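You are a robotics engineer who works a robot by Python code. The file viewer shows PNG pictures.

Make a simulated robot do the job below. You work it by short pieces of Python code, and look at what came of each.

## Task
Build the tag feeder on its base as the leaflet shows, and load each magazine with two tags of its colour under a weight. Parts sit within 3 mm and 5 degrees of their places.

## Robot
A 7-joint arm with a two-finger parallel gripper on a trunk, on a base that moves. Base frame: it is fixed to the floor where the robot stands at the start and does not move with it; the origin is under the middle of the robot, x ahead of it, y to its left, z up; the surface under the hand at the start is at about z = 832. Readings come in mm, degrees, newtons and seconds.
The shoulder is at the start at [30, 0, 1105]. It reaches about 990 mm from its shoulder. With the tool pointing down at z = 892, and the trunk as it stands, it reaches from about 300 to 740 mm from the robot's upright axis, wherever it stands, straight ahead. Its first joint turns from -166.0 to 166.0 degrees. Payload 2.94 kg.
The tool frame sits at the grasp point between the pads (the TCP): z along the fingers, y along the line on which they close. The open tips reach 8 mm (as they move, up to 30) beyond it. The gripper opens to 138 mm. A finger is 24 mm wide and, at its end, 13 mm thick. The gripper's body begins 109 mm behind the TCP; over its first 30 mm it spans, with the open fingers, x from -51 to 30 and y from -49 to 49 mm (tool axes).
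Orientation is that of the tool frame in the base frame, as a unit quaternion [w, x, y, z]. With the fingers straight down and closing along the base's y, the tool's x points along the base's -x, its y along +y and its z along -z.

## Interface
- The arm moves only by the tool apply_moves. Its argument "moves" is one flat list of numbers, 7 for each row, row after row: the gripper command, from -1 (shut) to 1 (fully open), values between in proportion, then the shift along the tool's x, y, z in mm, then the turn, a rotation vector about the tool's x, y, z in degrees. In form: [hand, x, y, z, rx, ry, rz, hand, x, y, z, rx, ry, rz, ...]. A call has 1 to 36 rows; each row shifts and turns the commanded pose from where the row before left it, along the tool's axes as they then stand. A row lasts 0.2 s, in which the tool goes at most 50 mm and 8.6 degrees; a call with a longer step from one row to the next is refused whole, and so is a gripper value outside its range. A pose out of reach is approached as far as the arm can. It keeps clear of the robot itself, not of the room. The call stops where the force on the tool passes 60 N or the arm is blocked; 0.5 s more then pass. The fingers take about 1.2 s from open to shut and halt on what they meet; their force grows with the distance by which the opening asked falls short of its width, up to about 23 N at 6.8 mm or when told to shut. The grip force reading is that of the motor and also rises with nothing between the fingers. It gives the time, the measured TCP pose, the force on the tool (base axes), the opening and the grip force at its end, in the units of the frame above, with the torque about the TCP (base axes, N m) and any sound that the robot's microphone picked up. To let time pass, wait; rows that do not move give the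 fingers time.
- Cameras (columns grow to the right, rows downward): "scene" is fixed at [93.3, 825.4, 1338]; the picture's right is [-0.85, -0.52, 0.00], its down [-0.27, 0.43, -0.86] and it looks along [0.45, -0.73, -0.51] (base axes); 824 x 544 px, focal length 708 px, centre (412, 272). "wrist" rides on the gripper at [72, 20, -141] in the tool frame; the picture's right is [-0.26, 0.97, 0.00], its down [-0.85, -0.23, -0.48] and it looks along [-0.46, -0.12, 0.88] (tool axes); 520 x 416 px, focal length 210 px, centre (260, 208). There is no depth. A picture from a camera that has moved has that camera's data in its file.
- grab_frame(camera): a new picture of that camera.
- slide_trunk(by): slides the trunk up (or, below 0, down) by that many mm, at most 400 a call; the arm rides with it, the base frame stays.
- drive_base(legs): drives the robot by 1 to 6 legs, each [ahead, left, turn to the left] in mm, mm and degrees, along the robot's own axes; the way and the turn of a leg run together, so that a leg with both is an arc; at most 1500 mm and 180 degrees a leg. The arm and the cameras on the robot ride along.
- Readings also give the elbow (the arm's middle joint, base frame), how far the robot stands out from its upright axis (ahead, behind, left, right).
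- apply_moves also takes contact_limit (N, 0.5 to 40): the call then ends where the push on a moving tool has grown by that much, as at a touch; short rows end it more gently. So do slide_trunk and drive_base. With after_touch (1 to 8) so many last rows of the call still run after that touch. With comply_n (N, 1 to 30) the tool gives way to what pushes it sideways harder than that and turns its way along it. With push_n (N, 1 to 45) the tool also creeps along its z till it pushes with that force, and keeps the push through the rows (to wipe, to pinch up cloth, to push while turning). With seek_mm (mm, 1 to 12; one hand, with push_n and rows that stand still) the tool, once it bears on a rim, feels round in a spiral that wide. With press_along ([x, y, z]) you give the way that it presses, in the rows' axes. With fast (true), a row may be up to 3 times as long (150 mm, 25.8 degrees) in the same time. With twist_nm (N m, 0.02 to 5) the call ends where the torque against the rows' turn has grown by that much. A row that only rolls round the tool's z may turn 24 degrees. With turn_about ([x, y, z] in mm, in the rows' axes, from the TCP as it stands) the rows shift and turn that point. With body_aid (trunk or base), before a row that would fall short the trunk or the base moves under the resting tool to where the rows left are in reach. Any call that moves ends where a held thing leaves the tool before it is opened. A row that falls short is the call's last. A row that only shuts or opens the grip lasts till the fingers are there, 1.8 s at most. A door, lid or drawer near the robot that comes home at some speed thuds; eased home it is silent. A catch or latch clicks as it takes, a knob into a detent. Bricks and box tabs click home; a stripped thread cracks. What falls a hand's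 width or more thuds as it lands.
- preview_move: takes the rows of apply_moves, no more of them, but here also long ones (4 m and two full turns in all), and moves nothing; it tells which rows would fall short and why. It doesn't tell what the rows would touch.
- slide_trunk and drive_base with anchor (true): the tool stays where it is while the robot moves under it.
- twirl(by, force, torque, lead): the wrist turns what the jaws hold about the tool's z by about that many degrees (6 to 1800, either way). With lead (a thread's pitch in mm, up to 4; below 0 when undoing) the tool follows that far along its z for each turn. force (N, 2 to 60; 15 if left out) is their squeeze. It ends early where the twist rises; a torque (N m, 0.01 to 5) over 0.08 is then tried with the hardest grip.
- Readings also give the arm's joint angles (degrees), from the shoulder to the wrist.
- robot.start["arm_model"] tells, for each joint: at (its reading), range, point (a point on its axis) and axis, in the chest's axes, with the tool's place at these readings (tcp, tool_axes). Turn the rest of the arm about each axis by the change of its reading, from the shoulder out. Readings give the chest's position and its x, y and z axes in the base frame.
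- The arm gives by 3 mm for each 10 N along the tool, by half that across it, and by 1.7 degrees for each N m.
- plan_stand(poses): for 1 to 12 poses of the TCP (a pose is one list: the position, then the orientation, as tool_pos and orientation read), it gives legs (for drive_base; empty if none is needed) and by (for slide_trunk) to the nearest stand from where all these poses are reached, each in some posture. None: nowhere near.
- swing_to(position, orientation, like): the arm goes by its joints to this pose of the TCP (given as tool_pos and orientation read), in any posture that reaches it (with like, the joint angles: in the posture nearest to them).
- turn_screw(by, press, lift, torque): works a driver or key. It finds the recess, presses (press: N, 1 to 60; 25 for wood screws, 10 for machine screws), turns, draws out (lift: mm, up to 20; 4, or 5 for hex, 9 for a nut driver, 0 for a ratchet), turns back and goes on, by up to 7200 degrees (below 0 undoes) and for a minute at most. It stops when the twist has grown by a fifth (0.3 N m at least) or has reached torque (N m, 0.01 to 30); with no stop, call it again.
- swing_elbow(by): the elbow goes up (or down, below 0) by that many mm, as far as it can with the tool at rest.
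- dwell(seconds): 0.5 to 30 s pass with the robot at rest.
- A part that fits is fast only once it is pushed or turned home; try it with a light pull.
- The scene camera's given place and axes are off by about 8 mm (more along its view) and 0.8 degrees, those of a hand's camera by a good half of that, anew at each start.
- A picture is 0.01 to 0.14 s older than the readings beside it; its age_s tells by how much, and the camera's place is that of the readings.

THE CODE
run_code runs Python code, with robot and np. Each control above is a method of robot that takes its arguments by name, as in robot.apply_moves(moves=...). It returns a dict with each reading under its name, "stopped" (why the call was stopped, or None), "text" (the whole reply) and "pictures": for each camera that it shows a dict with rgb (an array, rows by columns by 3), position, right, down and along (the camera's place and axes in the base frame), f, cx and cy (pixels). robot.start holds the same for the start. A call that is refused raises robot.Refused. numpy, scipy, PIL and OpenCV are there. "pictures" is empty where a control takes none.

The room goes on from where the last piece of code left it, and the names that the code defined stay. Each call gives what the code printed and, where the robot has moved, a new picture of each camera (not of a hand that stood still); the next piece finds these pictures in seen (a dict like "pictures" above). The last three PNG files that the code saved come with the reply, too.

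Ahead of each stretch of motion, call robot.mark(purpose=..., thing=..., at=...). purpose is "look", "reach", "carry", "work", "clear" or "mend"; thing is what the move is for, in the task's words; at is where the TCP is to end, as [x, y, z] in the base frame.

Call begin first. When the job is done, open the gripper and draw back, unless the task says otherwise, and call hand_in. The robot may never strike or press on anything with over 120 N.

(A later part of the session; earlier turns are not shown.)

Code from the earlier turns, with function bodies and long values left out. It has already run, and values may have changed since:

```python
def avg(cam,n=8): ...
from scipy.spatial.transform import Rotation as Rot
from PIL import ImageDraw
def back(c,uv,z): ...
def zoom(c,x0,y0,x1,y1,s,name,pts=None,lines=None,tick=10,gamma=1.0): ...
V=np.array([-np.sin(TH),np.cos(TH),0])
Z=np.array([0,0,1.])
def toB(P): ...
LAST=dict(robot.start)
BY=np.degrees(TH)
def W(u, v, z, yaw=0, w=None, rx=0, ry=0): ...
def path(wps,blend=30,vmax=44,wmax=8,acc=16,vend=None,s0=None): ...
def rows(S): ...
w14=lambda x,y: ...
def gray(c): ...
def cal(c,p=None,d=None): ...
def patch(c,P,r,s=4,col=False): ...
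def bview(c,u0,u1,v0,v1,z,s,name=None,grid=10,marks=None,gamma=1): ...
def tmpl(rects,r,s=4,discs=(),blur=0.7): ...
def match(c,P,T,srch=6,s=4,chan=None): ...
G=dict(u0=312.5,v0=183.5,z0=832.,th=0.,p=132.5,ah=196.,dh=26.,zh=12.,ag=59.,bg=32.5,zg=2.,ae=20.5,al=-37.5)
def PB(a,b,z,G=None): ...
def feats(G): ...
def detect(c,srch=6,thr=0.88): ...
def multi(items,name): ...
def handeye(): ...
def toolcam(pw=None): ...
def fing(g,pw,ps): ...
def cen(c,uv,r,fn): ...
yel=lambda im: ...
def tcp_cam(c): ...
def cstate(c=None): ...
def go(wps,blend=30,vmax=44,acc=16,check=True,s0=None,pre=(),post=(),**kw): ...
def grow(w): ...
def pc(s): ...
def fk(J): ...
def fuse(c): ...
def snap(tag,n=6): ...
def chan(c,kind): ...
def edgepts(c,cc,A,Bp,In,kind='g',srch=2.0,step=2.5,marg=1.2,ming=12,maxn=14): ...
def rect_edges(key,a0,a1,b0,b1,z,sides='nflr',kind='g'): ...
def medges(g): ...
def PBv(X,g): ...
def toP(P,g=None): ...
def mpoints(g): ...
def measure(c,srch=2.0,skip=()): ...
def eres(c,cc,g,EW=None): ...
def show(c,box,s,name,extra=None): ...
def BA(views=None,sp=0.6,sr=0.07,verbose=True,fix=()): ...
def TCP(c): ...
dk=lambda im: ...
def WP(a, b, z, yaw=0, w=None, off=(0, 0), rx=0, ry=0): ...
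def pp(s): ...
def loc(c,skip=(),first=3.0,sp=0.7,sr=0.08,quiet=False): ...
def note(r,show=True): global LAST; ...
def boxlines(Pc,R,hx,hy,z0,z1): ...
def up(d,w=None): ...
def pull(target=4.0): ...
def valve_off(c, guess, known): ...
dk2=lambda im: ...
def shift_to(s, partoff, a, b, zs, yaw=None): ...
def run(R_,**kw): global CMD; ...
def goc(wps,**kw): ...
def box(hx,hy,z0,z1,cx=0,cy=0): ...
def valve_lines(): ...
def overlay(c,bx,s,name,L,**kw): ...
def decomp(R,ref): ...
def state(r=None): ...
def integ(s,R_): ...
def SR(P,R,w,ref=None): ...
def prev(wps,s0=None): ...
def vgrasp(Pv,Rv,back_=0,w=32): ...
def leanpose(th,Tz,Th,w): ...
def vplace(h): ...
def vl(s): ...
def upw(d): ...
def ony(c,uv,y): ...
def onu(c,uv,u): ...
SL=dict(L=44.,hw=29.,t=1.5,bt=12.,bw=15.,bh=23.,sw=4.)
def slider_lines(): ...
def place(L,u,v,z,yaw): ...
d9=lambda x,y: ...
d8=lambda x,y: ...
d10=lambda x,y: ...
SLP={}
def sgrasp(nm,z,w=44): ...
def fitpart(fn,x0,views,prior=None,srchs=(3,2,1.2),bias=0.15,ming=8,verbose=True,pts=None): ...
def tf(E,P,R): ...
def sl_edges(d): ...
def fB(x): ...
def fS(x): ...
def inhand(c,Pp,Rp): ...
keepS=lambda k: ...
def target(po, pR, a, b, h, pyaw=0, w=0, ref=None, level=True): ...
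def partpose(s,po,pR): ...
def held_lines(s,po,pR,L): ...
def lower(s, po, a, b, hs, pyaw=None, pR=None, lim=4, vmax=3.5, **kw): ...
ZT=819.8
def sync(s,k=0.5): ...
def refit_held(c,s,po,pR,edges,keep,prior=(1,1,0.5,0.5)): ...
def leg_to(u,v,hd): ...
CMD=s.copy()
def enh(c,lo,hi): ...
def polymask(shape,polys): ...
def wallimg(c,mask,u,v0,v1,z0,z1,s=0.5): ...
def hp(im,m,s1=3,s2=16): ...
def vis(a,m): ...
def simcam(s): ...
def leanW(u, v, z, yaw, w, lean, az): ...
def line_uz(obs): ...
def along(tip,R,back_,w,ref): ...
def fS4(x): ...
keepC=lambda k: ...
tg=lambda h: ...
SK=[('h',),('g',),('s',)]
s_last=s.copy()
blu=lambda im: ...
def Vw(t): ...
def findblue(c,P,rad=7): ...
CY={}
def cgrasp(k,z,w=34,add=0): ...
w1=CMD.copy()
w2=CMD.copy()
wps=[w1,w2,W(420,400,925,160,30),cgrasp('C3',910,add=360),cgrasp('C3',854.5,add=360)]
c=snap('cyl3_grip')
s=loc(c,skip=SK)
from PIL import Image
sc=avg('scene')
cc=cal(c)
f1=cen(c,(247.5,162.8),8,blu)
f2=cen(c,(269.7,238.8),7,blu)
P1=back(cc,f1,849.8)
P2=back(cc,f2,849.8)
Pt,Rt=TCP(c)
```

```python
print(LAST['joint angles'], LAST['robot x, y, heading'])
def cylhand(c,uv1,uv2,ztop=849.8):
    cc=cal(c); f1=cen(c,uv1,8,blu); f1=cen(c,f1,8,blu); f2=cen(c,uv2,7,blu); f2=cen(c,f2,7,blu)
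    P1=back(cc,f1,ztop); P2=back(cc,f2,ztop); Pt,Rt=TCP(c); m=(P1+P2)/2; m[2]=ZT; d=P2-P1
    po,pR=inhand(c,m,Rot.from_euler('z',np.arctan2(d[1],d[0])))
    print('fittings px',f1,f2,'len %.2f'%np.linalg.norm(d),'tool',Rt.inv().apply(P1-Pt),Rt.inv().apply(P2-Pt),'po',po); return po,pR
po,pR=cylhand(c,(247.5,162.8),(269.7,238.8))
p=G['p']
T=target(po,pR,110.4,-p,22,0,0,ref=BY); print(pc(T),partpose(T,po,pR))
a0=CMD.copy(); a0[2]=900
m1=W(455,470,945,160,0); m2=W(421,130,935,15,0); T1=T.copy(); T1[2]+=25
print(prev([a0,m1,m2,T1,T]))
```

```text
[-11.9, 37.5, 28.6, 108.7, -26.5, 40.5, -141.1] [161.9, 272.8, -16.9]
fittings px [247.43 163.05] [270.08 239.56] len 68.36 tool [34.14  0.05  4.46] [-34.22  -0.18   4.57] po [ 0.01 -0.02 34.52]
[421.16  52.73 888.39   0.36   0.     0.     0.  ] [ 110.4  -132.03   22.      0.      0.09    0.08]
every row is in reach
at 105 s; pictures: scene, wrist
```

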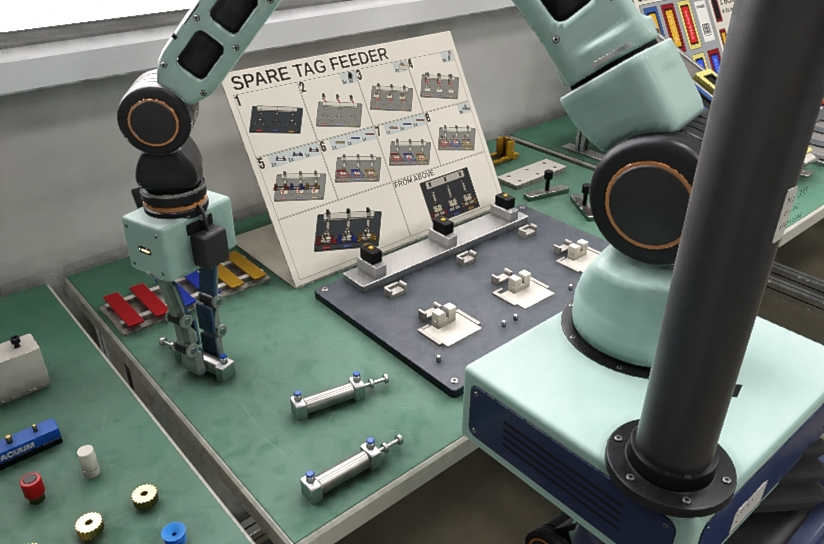

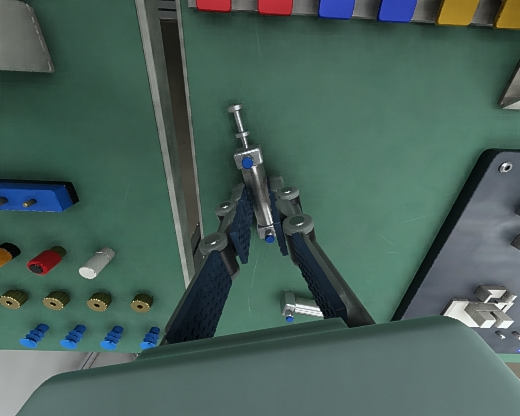

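```python
T=target(po,pR,110.4,-p,21,0,0,ref=BY)
a0=CMD.copy(); a0[2]=895; a0[3]-=2
m1=W(470,500,935,165,0); m2=W(424,110,935,12,0); T1=T.copy(); T1[2]+=22
S=path([a0,m1,m2,T1,T],[25,40,40,15],38,acc=9,s0=CMD.copy()); print(len(S)-1)
if len(S)-1<=36:
    robot.mark(purpose='carry',thing='cylinder',at=[float(x) for x in target(po,pR,110.4,-p,5,0,0,ref=BY)[:3]])
    r=goc([a0,m1,m2,T1,T],blend=[25,40,40,15],vmax=38,acc=9)
    c=snap('cyl3_hover'); s=loc(c,skip=SK+[('c',-1),('r',-1)],first=4,sp=1.5); print(partpose(s,po,pR))
    show(c,(150,70,390,290),4,'z.png')
```

```text
31
t=111.2 uvz [421.1   53.97 887.7 ] yaw 0.16 tilt [0.15 0.21] w 18.2 gf 23.4 F [-0.35 -0.21  0.  ] T [ 0.    0.02 -0.01] J [ 26.  24. -15. 121.  10.  36. -47.] stop: None
   cmd [421.16  52.73 887.39   0.36  -0.     0.  ] meas-cmd [-0.06  1.23  0.31 -0.2   0.15  0.21]
loc cyl3_hover n 88 0 med 0.11 d [ 0.31  0.43 -0.22 -0.01 -0.04  0.05] sd [0.24 0.23 0.13] plate pose [ 109.88 -130.66  887.93    0.07    0.2     0.13    0.  ]
[ 109.79 -130.81   21.55   -0.12    0.23   -0.12]
at 111 s; pictures: scene, wrist, z.png
```

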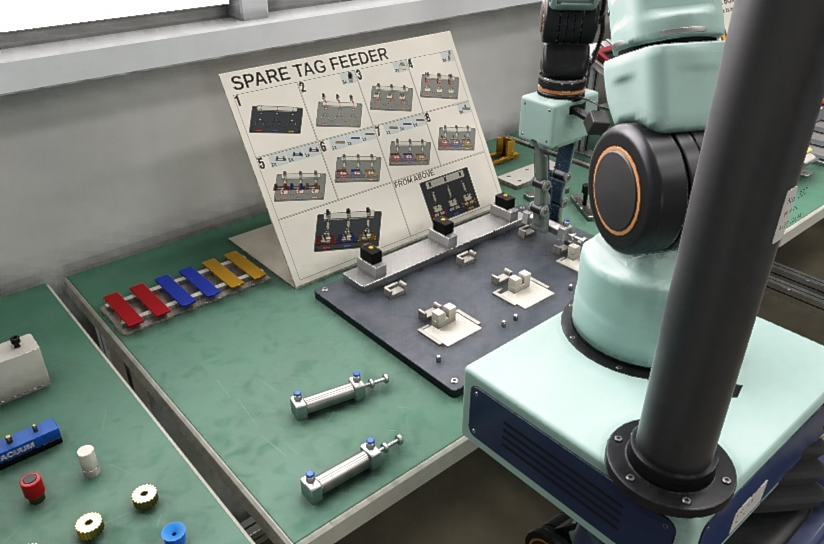

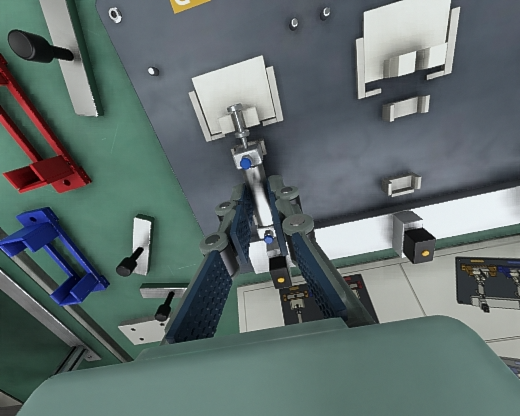

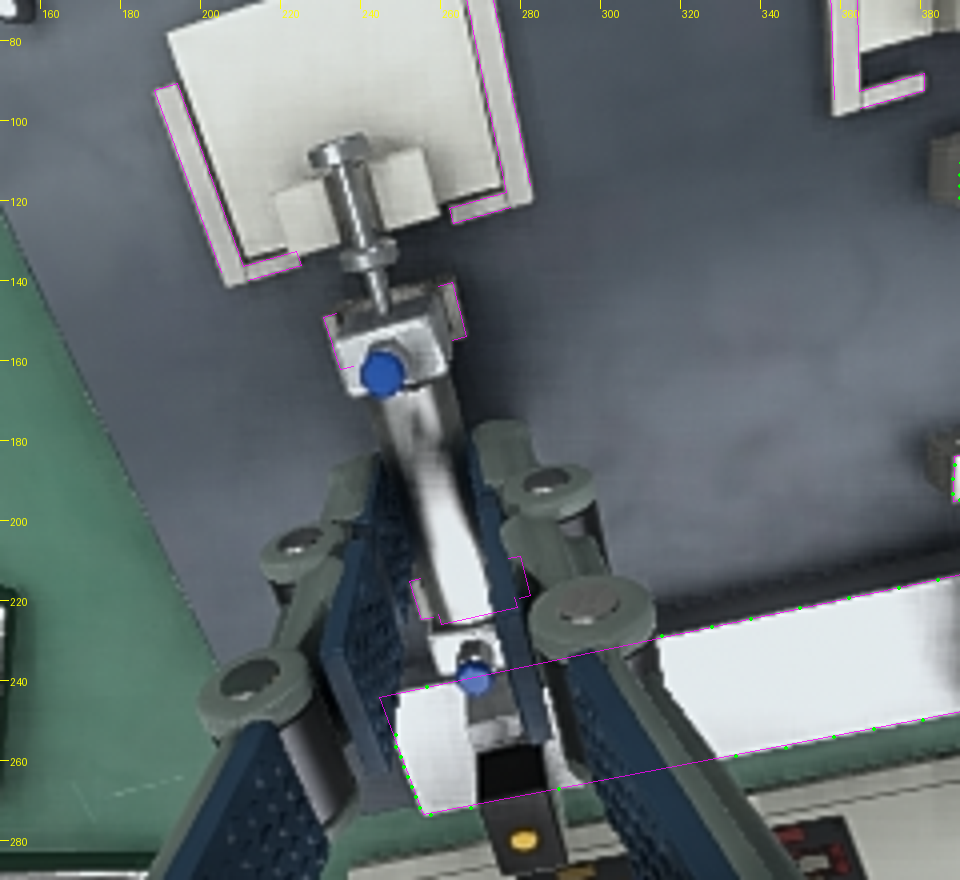

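```python
c0=Vw('cyl3_grip')
multi([(c0,220,95,290,255,6),(c,220,95,290,255,6)],'z.png')
def cylfit(c,po,pR,uv1=(247,163),uv2=(269.5,239)):
    cc=cal(c); f1=cen(c,uv1,8,blu); f1=cen(c,f1,8,blu); f2=cen(c,uv2,7,blu); f2=cen(c,f2,7,blu)
    Pt,Rt=TCP(c); out=[]
    for f in(f1,f2):
        d=Rt.inv().apply(back(cc,f,0)-cc['position']); o=Rt.inv().apply(cc['position']-Pt); out.append(o+d*(po[2]-30-o[2])/d[2])
    print(f1,f2,out); return out
cylfit(c0,po,pR); cylfit(c,po,pR)
```

```text
[247.43 163.05] [270.08 239.56] [array([34.12,  0.04,  4.52]), array([-34.18,  -0.17,   4.52])]
[245.65 163.63] [268.57 239.69] [array([34.05, -1.28,  4.52]), array([-33.97,  -1.44,   4.52])]
at 111 s; pictures: z.png
```

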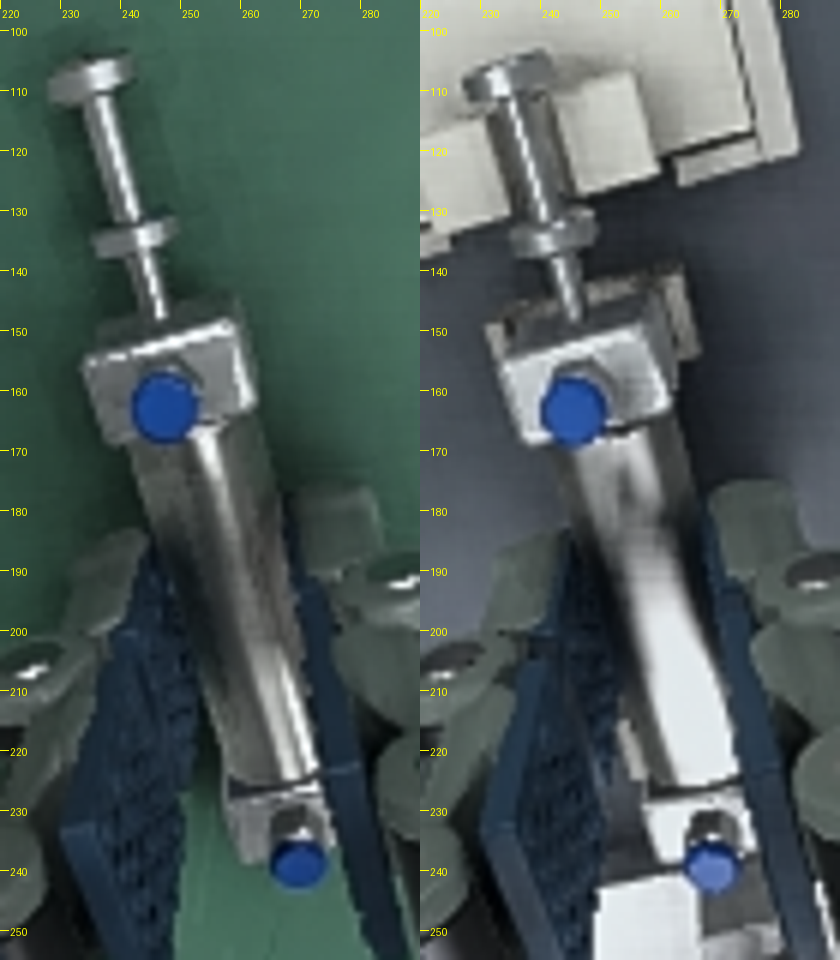

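```python
def cylpose(zax,fy,x0=0.03,y0=-0.15):
    ph=np.arcsin((fy-y0)/20); upv=np.array([0,np.sin(ph),-np.cos(ph)]); ex=np.array([-1.,0,0]); ey=np.cross(upv,ex)
    return np.array([x0,y0,zax])-10*upv, Rot.from_matrix(np.stack([ex,ey,upv],1))
po,pR=cylpose(24.52,-1.33); print(po,partpose(s,po,pR))
def lower2(s,po,pR,a,b,hs,pyaw=0,lim=4,vmax=3.5,**kw):
    wps=[target(po,pR,a,b,h,pyaw,s[6],ref=s[3],level=False) for h in hs]
    print('to',pp(wps[-1]))
    return go(wps,s0=s,blend=1,vmax=vmax,acc=3,contact_limit=lim,**kw)
print(pp(target(po,pR,110.4,-p,15,0,0,ref=s[3],level=False)))
r=lower2(s,po,pR,110.4,-p,[20,14.5],lim=4)
c=snap('cyl3_set'); s=loc(c,skip=SK+[('c',-1),('r',-1)],first=3,sp=1.5); print(partpose(s,po,pR)); cylfit(c,po,pR,(245.6,163.6),(268.5,239.6))
show(c,(190,80,330,270),5,'z.png')
```

```text
[ 0.03  0.44 34.5 ] [ 109.77 -130.35   21.56    0.07    0.13    3.18]
[ 110.43 -130.43  881.34    0.      3.38    0.      0.  ]
to [ 110.43 -130.43  880.84    0.      3.38    0.      0.  ]
t=112.3 uvz [421.91  54.74 880.5 ] yaw 0.28 tilt [ 3.34 -0.15] w 18.2 gf 22.8 F [ 0.32 -0.01 -0.5 ] T [ 0.03 -0.   -0.05] J [ 23.  24. -16. 123.   8.  32. -44.] stop: None
   cmd [421.73  52.99 880.29   0.29   3.18  -0.13] meas-cmd [ 0.18  1.75  0.21 -0.01  0.16 -0.02]
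loc cyl3_set n 86 0 med 0.13 d [-0.39 -0.21  0.02  0.01 -0.04 -0.  ] sd [0.23 0.26 0.15] plate pose [ 110.36 -130.63  880.63    0.02    3.29   -0.19    0.  ]
[ 110.44 -132.17   14.28    0.03   -0.19    0.09]
[245.57 163.79] [268.66 239.71] [array([33.96, -1.37,  4.5 ]), array([-34.  ,  -1.37,   4.5 ])]
at 112 s; pictures: scene, wrist, z.png
```

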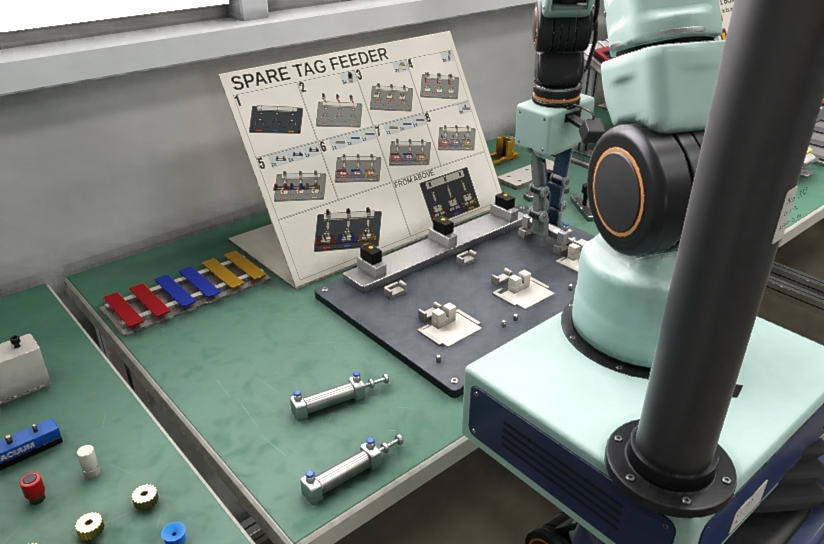

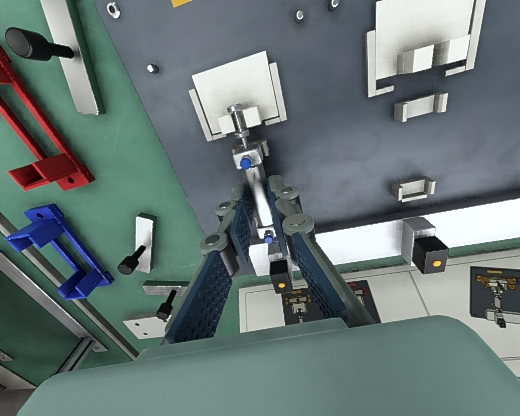

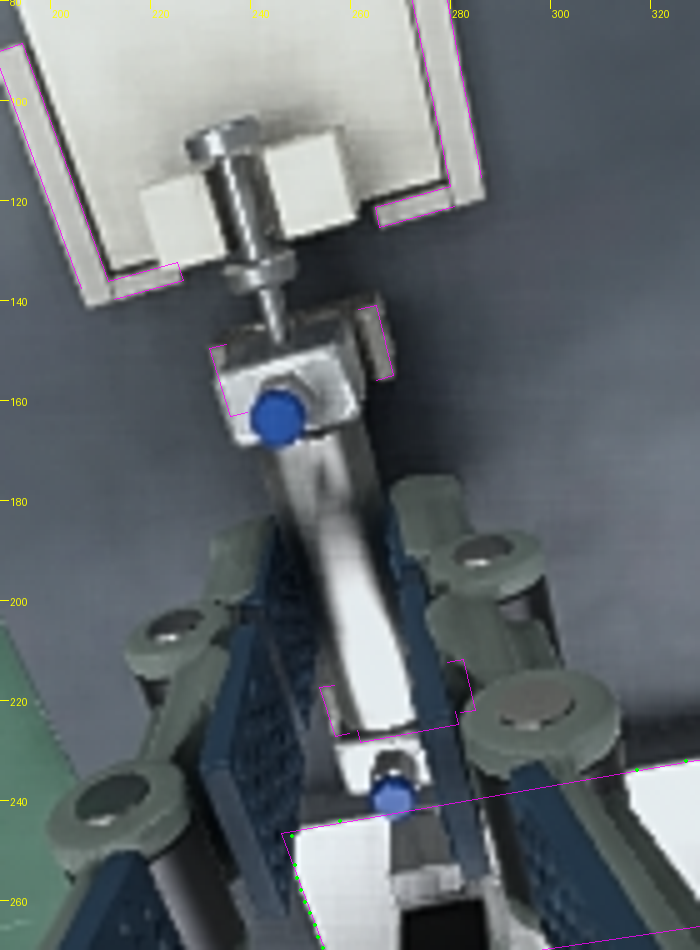

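```python
def vert(d,step=2.0):
    n=int(np.ceil(abs(d)/step)); return [upw(d/n)]*n
r=run(vert(-11),contact_limit=5)
c=snap('cyl3_set2'); s=loc(c,skip=SK+[('c',-1),('r',-1)],first=3,sp=1.5); print(partpose(s,po,pR)); cylfit(c,po,pR,(245.6,163.6),(268.5,239.6))
show(c,(190,80,330,270),5,'z.png')
```

```text
t=114.2 uvz [421.33  54.25 871.6 ] yaw 0.15 tilt [ 3.45 -0.17] w 18.2 gf 22.6 F [ 0.6   1.44 -1.  ] T [-0.08  0.05  0.02] J [ 23.  25. -16. 123.   8.  31. -44.] stop: stopped in row 6: the force on the tool changed by as much as was asked; the commanded pose now lies on the row's line, as far along as the tool got
    heard snap
   cmd [421.73  52.99 871.9    0.29   3.18  -0.13] meas-cmd [-0.4   1.26 -0.3  -0.14  0.27 -0.04]
loc cyl3_set2 n 82 0 med 0.12 d [-0.09 -0.8   0.52  0.01 -0.03 -0.  ] sd [0.22 0.29 0.21] plate pose [ 110.49 -130.56  872.04    0.      3.4    -0.15    0.  ]
[ 110.56 -132.16    5.7     0.01   -0.15   -0.01]
[245.57 163.67] [268.69 239.93] [array([34.04, -1.35,  4.5 ]), array([-34.24,  -1.4 ,   4.5 ])]
at 114 s; pictures: scene, wrist, z.png
```

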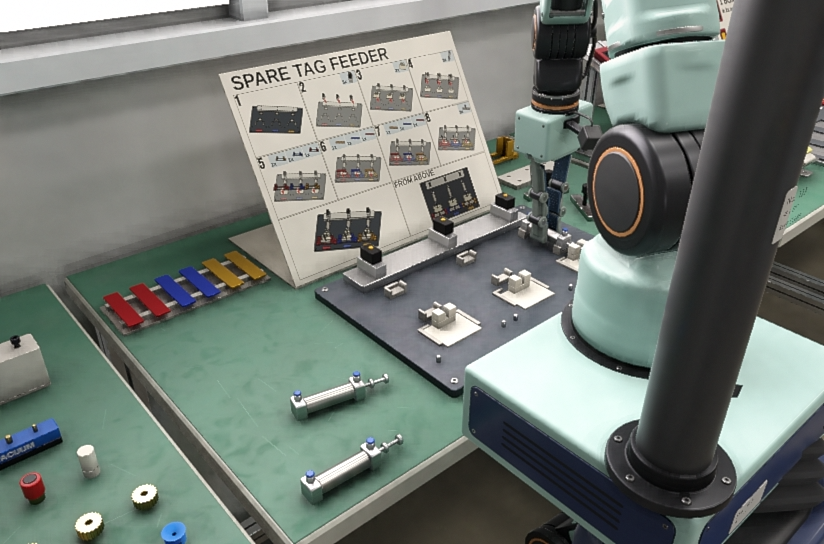

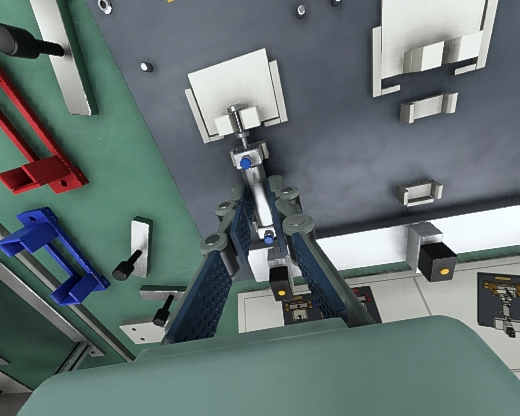

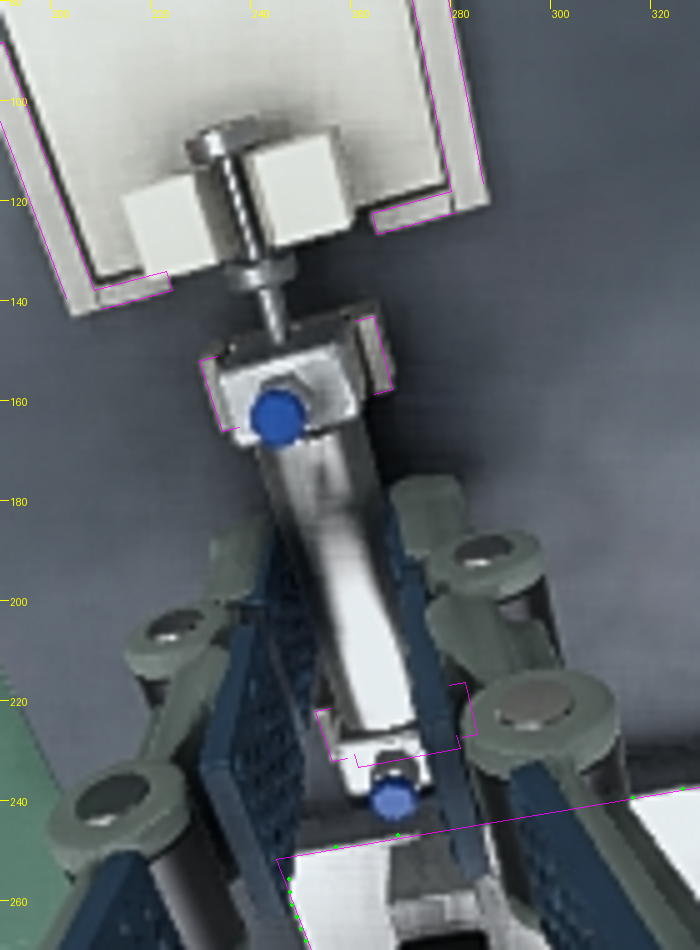

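```python
robot.mark(purpose='work',thing='cylinder',at=[float(x) for x in CMD[:3]+[0,0,1]])
r=run([upw(1.0),upw(0.8),grow(0),grow(0)])
c=snap('cyl3_pull'); s=loc(c,skip=SK+[('c',-1),('r',-1)],first=3,sp=1.5); print(partpose(s,po,pR)); cylfit(c,po,pR,(245.6,163.6),(268.5,239.6))
print(r['text'][:600])
```

```text
t=115.1 uvz [421.33  54.25 871.6 ] yaw 0.15 tilt [ 3.34 -0.16] w 18.2 gf 23.1 F [ 1.53  2.15 -5.2 ] T [-0.04 -0.02 -0.01] J [ 23.  25. -16. 124.   8.  31. -44.] stop: None
    mean force [2.22, 1.65, -5.12]
   cmd [421.73  52.99 873.7    0.29   3.18  -0.13] meas-cmd [-0.4   1.26 -2.1  -0.14  0.16 -0.02]
loc cyl3_pull n 82 0 med 0.13 d [-0.14 -0.8   0.49 -0.01 -0.02  0.  ] sd [0.22 0.29 0.21] plate pose [ 110.49 -130.62  872.03    0.01    3.34   -0.15    0.  ]
[ 110.55 -132.19    5.69    0.02   -0.15    0.04]
[245.6  163.57] [268.64 239.72] [array([34.1 , -1.31,  4.5 ]), array([-34.02,  -1.39,   4.5 ])]
time_s: 115.1
tool_pos: [418.4, -73.5, 871.6]
orientation: [-0.003, 0.149, 0.988, -0.029]
ft_force: [2.1, 1.6, -5.2]
mean force: [2.22, 1.65, -5.12]
torque: [-0.05, -0.01, -0.01]
width: 18.2
grip_force: 23.1
joint angles: [23.4, 24.7, -15.9, 123.5, 7.9, 30.7, -44.3]
elbow: [322.0, 138.1, 1418.8]
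joints allow a turn about the tool's z of: [270.0, -190.0]
trunk travel left (down, up): [-325.0, 129.0]
robot x, y, heading: [161.9, 272.8, -16.9]
stands out: [398.0, 283.0, 283.0, 296.0]
chest position: [161.9, 271.0, 1104.9]
chest axes: [[0.9566, -0.2913, -0.0005], [0.2913, 0.9566, 0.0], [0.0005, -0
at 115 s; pictures: scene, wrist
```

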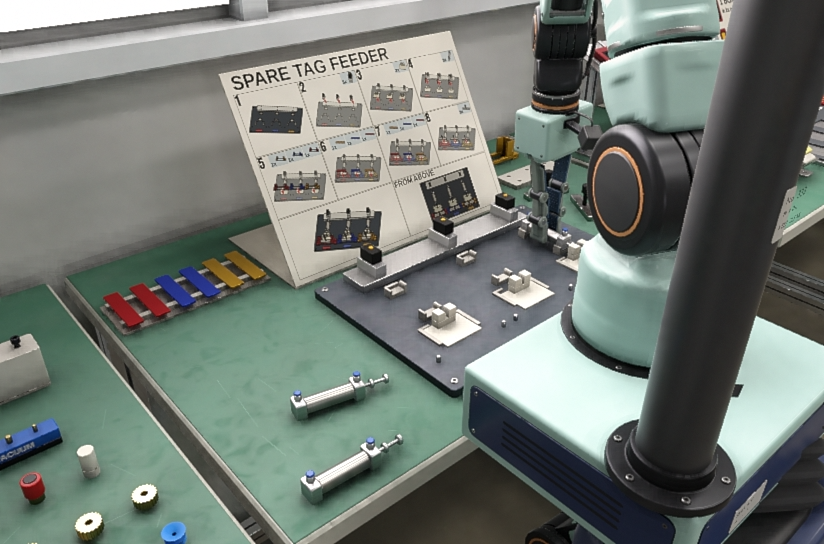

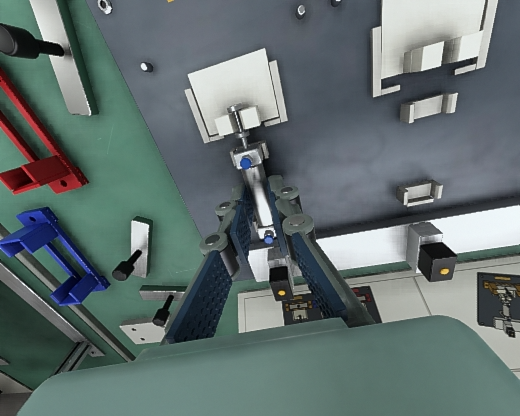

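```python
print(CY)
Tg=cgrasp(2,854.5); print(pc(Tg))
robot.mark(purpose='clear',thing='cylinder',at=[float(x) for x in CMD[:3]+[0,0,50]])
r=run([grow(34)])
a0=CMD.copy(); a0[2]=930; a0[4:6]=[1,0]
T1=Tg.copy(); T1[2]=925
robot.mark(purpose='reach',thing='cylinder',at=[float(x) for x in Tg[:3]])
r=goc([a0,T1,Tg],blend=[28,32],vmax=44,acc=12)
c=snap('cyl2_open'); s=loc(c,skip=SK+[('c',-1),('r',-1)],first=3,sp=1.0)
zoom(c,190,80,330,270,5,'z.png')
```

```text
{'C1': array([246.2 , 554.71,  88.36]), 'C2': array([342.55, 503.21,  77.91]), 'C3': array([ 490.03,  574.09, -162.33])}
Traceback (most recent call last):
  File "code87", line 3, in <module>
    Tg=cgrasp(2,854.5); print(pc(Tg))
  File "code75", line 3, in cgrasp
    def cgrasp(k,z,w=34,add=0): return W(CY[k][0],CY[k][1],z,CY[k][2]+add,w)
                                         ~~^^^
KeyError: 2
at 115 s; pictures: none, as the robot has not moved
```

```python
Tg=cgrasp('C2',854.5); print(pc(Tg))
robot.mark(purpose='clear',thing='cylinder',at=[float(x) for x in CMD[:3]+[0,0,50]])
r=run([grow(34)])
a0=CMD.copy(); a0[2]=930; a0[4:6]=[1,0]
T1=Tg.copy(); T1[2]=925
robot.mark(purpose='reach',thing='cylinder',at=[float(x) for x in Tg[:3]])
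r=goc([a0,T1,Tg],blend=[28,32],vmax=44,acc=12)
c=snap('cyl2_open'); s=loc(c,skip=SK+[('c',-1),('r',-1)],first=3,sp=1.0)
zoom(c,190,80,330,270,5,'z.png')
cylfit(c,np.array([0,0,s[2]-ZT]),pR)
```

```text
[342.55 503.21 854.5   77.91   0.     0.    34.  ]
t=116.3 uvz [421.42  54.28 871.6 ] yaw 0.15 tilt [ 3.34 -0.16] w 33.6 gf 0.0 F [-0.91  0.56  0.1 ] T [-0.04  0.01  0.02] J [ 23.  25. -16. 123.   8.  31. -44.] stop: None
    mean force [-0.09, 0.24, -0.06]
   cmd [421.73  52.99 873.7    0.29   3.18  -0.13] meas-cmd [-0.31  1.29 -2.1  -0.14  0.16 -0.02]
t=120.2 uvz [344.24 503.86 853.9 ] yaw 77.97 tilt [ 0.06 -0.1 ] w 33.6 gf 0.1 F [-0.15  0.16  0.3 ] T [0.01 0.01 0.01] J [-23.  18.  17. 140. -14.  23. -25.] stop: None
   cmd [342.55 503.21 854.5   77.91  -0.    -0.  ] meas-cmd [ 1.69  0.65 -0.6   0.06  0.06 -0.1 ]
numpy/_core/fromnumeric.py:3860: RuntimeWarning: Mean of empty slice.
  return _methods._mean(a, axis=axis, dtype=dtype,
numpy/_core/_methods.py:144: RuntimeWarning: invalid value encountered in scalar divide
  ret = ret.dtype.type(ret / rcount)
loc cyl2_open n 0 0 med nan d [0. 0. 0. 0. 0. 0.] sd [1. 1. 1.] plate pose [ 34.27 319.07 854.28  77.76   0.12  -0.09  34.  ]
[248.7 162.2] [270.86 238.59] [array([34.49,  1.07,  4.48]), array([-33.33,   0.71,   4.48])]
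at 120 s; pictures: scene, wrist, z.png
```

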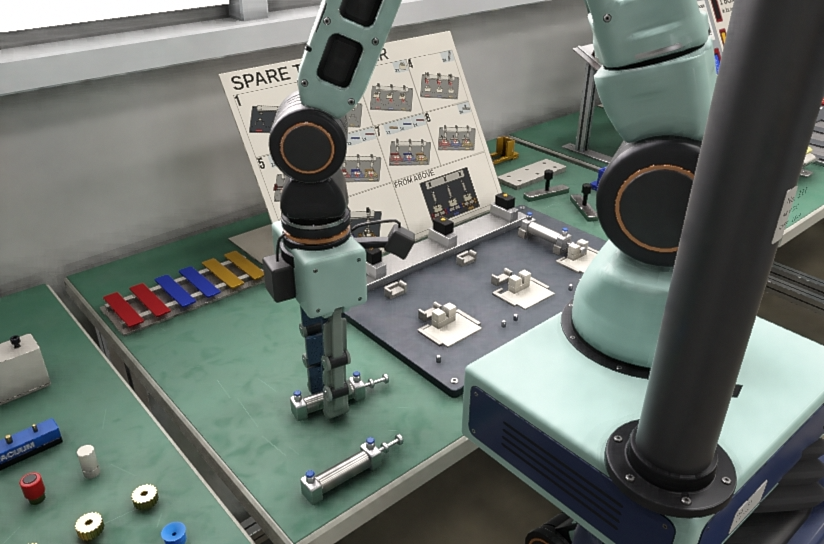

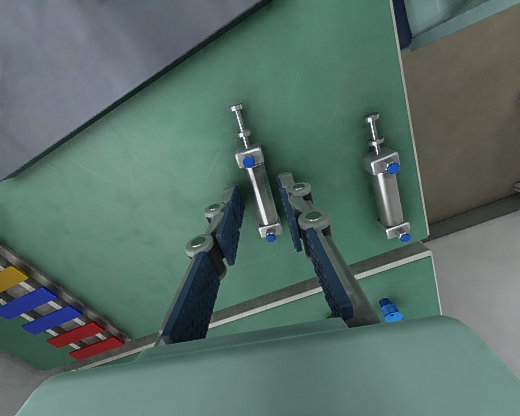

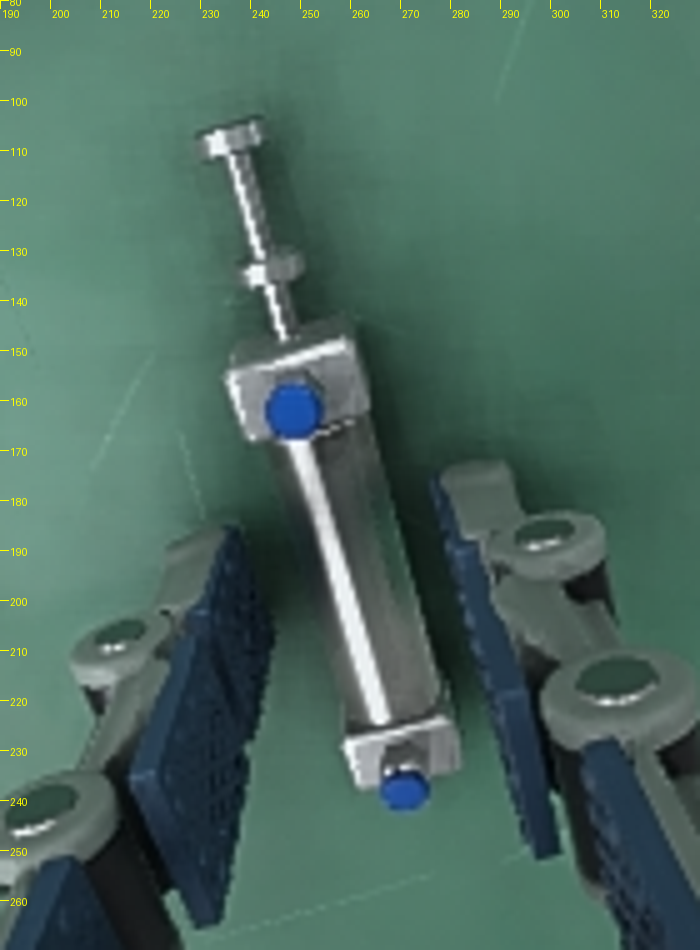

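```python
cc=cal(c); q1=back(cc,cen(c,cen(c,(392,168),8,blu),8,blu),849.8); q2=back(cc,cen(c,cen(c,(406,237),7,blu),7,blu),849.8)
d=toB(q2-q1); print('C1',toB((q1+q2)/2),np.degrees(np.arctan2(d[1],d[0])),np.linalg.norm(d))
r=run([grow(0)])
c=snap('cyl2_grip'); s=cstate(c); o=cylfit(c,np.array([0,0,s[2]-ZT]),pR)
zax=s[2]-ZT-10; po,pR=cylpose(zax,(o[0][1]+o[1][1])/2,x0=(o[0][0]+o[1][0])/2); print(po)
if 17<r['width']<19.5:
    T=target(po,pR,110.35,0,21,0,0,ref=BY)
    a0=CMD.copy(); a0[2]=925; a0[3]-=3
    T1=T.copy(); T1[2]=925; T1[3]+=2
    robot.mark(purpose='carry',thing='cylinder',at=[float(x) for x in target(po,pR,110.35,0,5.7,0,0,ref=BY)[:3]])
    r=goc([a0,T1,T],blend=[30,22],vmax=36,acc=9)
    c=snap('cyl2_hover'); s=loc(c,skip=SK+[('c',-1),('r',-1),('c',0),('r',0)],first=4,sp=1.5)
    o=cylfit(c,po,pR); po,pR=cylpose(zax,(o[0][1]+o[1][1])/2,x0=(o[0][0]+o[1][0])/2); print(partpose(s,po,pR))
    show(c,(190,80,330,270),5,'z.png')
```

```text
C1 [247.13 554.05 849.8 ] 88.42707261145192 67.2808365261939
t=120.9 uvz [344.17 503.74 853.9 ] yaw 77.97 tilt [ 0.06 -0.1 ] w 18.0 gf 23.1 F [-0.38 -0.12 -0.2 ] T [-0.05  0.03 -0.02] J [-23.  18.  17. 140. -14.  23. -25.] stop: None
    mean force [0.22, -0.03, 0.05]
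   cmd [342.55 503.21 854.5   77.91  -0.    -0.  ] meas-cmd [ 1.62  0.52 -0.6   0.06  0.06 -0.1 ]
[247.11 162.87] [269.95 238.98] [array([34.32, -0.13,  4.48]), array([-33.53,  -0.13,   4.48])]
[ 0.39 -0.16 34.48]
t=124.7 uvz [420.54 185.24 886.1 ] yaw 0.28 tilt [-0.23  0.03] w 18.0 gf 23.0 F [ 0.41  0.02 -0.3 ] T [-0.01  0.04 -0.02] J [ 14.  16.  -8. 133.   5.  31. -26.] stop: None
   cmd [421.11 184.9  887.35   0.17  -0.    -0.  ] meas-cmd [-0.57  0.34 -1.25  0.11 -0.23  0.03]
loc cyl2_hover n 114 0 med 0.13 d [ 0.37 -0.11  0.47 -0.04  0.1   0.04] sd [0.2  0.2  0.07] plate pose [110.69   0.02 886.72   0.16  -0.16   0.09   0.  ]
[247.37 163.11] [270.08 238.82] [array([34.11, -0.01,  4.48]), array([-33.4 ,   0.02,   4.48])]
[110.28  -0.11  20.37   0.16   0.09  -0.28]
at 125 s; pictures: scene, wrist, z.png
```

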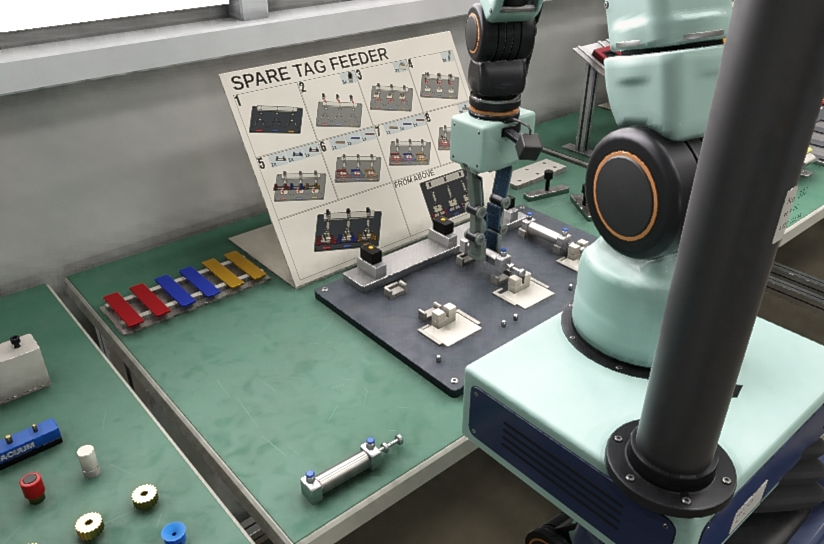

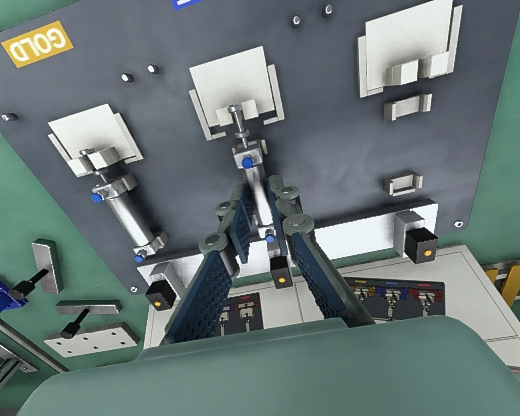

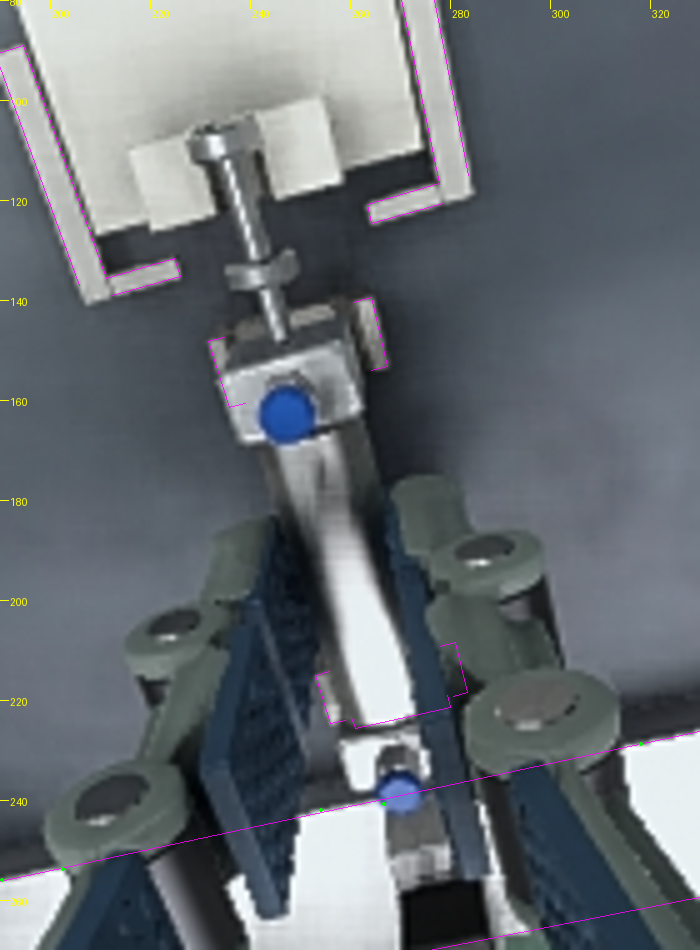

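```python
ims=[]
for t in ['sliderB_set','after_drive','sliderC_hover','sliderC_set','cyl3_hover','cyl3_pull','cyl2_hover']:
    v=Vw(t); I=bview(v,310,385,140,230,G['z0']+3.2,3,grid=10); ImageDraw.Draw(I).text((60,200),t,fill=(255,0,0)); ims.append(I)
O=Image.new('RGB',(270*4,225*2))
for i,I in enumerate(ims): O.paste(I,((i%4)*270,(i//4)*225))
O.save('z.png')
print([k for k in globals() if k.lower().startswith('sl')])
```

```text
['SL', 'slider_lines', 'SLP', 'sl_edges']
at 125 s; pictures: z.png
```

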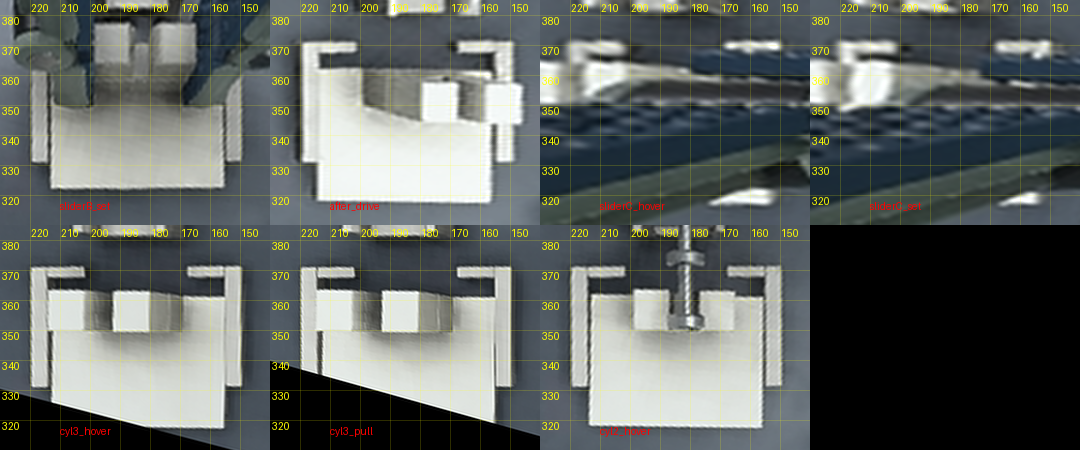

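```python
print(SLP); print(SL)
I1=bview(c,310,385,140,230,G['z0']+23.6,6,grid=5); I2=bview(c,310,385,272,362,G['z0']+3.2,6,grid=5)
O=Image.new('RGB',(1080,450)); O.paste(I1,(0,0)); O.paste(I2,(540,0)); O.save('z.png')
```

```text
{'A': array([447.97, 478.02,   4.53]), 'B': array([521.88, 446.1 , -93.79]), 'C': array([758.58, 533.02, -95.44])}
{'L': np.float64(43.60731900713257), 'hw': np.float64(28.816347178311574), 't': 2.25, 'bt': np.float64(11.857467152585924), 'bw': 15.0, 'bh': 23.58, 'sw': np.float64(4.468905575230048)}
at 125 s; pictures: z.png
```

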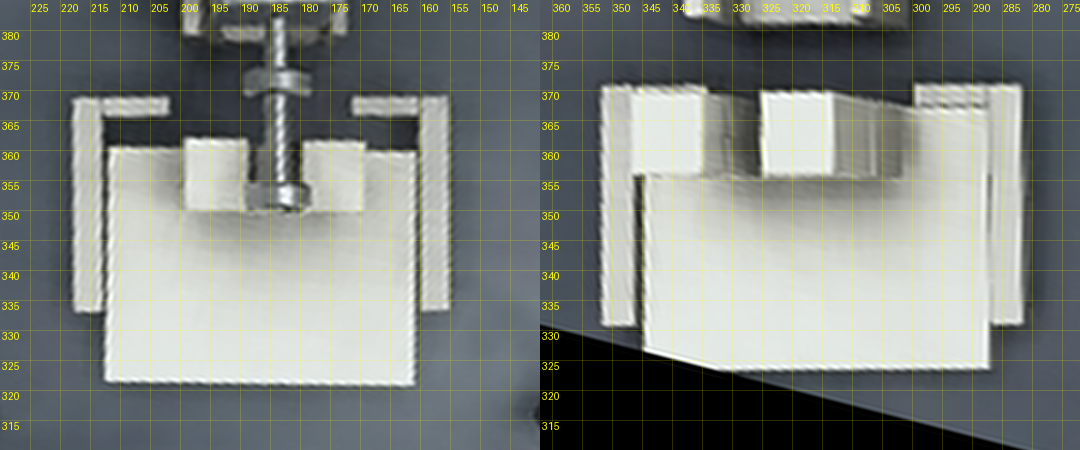

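```python
robot.mark(purpose='mend',thing='slider',at=[float(x) for x in target(po,pR,110.35,0,14,0,0,ref=BY)[:3]])
wps=[target(po,pR,106.0,0,21.5,0,0,ref=s[3]),target(po,pR,105.9,0,14.3,0,0,ref=s[3])]
r=go(wps,s0=s,blend=1,vmax=3,acc=3,contact_limit=3)
c=snap('cyl2_hook'); s=loc(c,skip=SK+[('c',-1),('r',-1),('c',0),('r',0)],first=3,sp=1.5)
o=cylfit(c,po,pR); print(partpose(s,po,pR))
show(c,(190,80,330,270),5,'z.png')
```

```text
t=126.1 uvz [417.09 185.21 881.3 ] yaw -0.19 tilt [-0.21  0.15] w 18.0 gf 23.1 F [-0.89 -0.17 -1.5 ] T [ 0.02 -0.    0.02] J [ 14.  16.  -8. 134.   5.  30. -26.] stop: None
   cmd [416.68 185.09 881.27   0.02   0.16  -0.09] meas-cmd [ 0.41  0.12  0.03 -0.21 -0.37  0.24]
loc cyl2_hook n 114 0 med 0.09 d [ 0.    0.34 -0.02  0.02 -0.01  0.02] sd [0.17 0.17 0.07] plate pose [105.91   0.3  881.59  -0.33  -0.17   0.08   0.  ]
[247.35 163.02] [270.07 238.98] [array([34.17, -0.  ,  4.48]), array([-33.55,  -0.03,   4.48])]
[105.51   0.18  15.25  -0.33   0.08  -0.27]
at 126 s; pictures: scene, wrist, z.png
```

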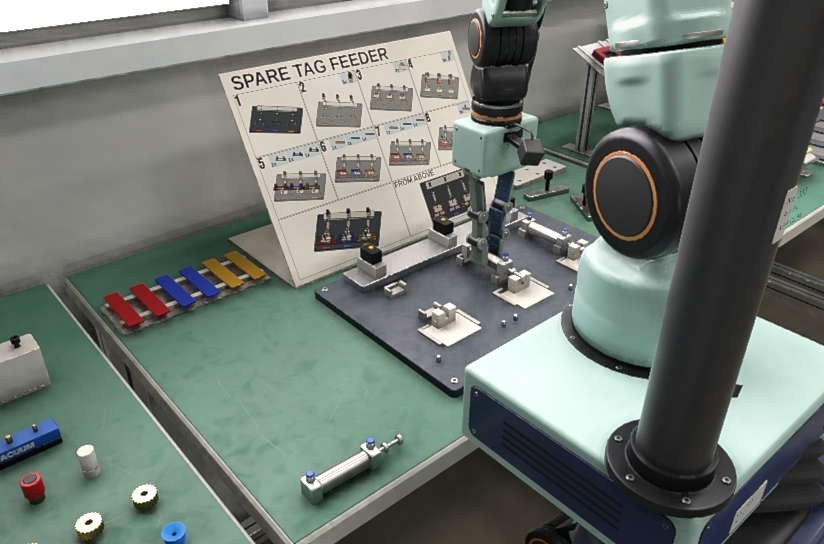

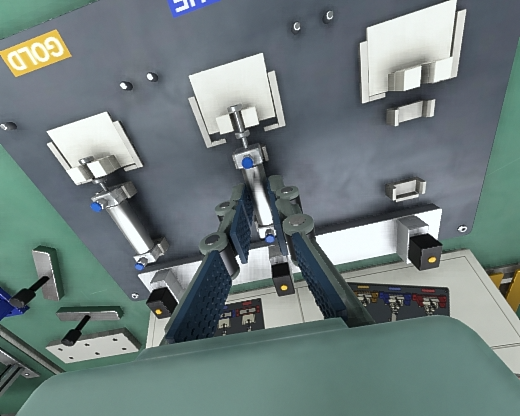

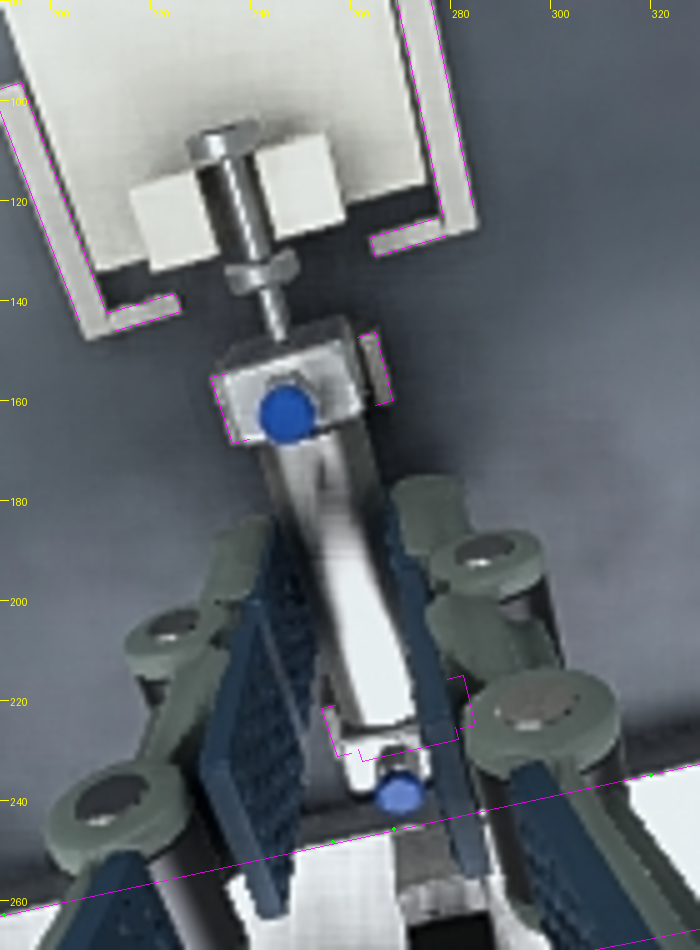

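```python
wps=[target(po,pR,106.3,0,14.0,0,0,ref=s[3]),target(po,pR,110.7,0,13.8,0,0,ref=s[3])]
r=go(wps,s0=s,blend=1,vmax=2.5,acc=2,contact_limit=4)
c=snap('cyl2_back'); s=loc(c,skip=SK+[('c',-1),('r',-1),('c',0),('r',0)],first=3,sp=1.5)
o=cylfit(c,po,pR); print(partpose(s,po,pR))
show(c,(190,80,330,270),5,'z.png')
```

```text
t=127.2 uvz [421.41 186.14 879.2 ] yaw 0.28 tilt [ 0.21 -0.15] w 18.0 gf 23.0 F [ 0.45  0.24 -0.2 ] T [0.01 0.03 0.01] J [ 14.  17.  -8. 134.   5.  29. -26.] stop: None
   cmd [421.83 185.05 879.84   0.35   0.34  -0.17] meas-cmd [-0.42  1.09 -0.64 -0.07 -0.13  0.02]
loc cyl2_back n 106 0 med 0.11 d [-0.3  -0.34  0.67 -0.   -0.06  0.05] sd [0.2  0.2  0.07] plate pose [111.09   0.76 880.22   0.16   0.16  -0.26   0.  ]
[247.44 163.11] [269.91 238.83] [array([34.1 ,  0.04,  4.48]), array([-33.37,  -0.13,   4.48])]
[110.89   0.44  13.87   0.16  -0.26  -0.6 ]
at 127 s; pictures: scene, wrist, z.png
```

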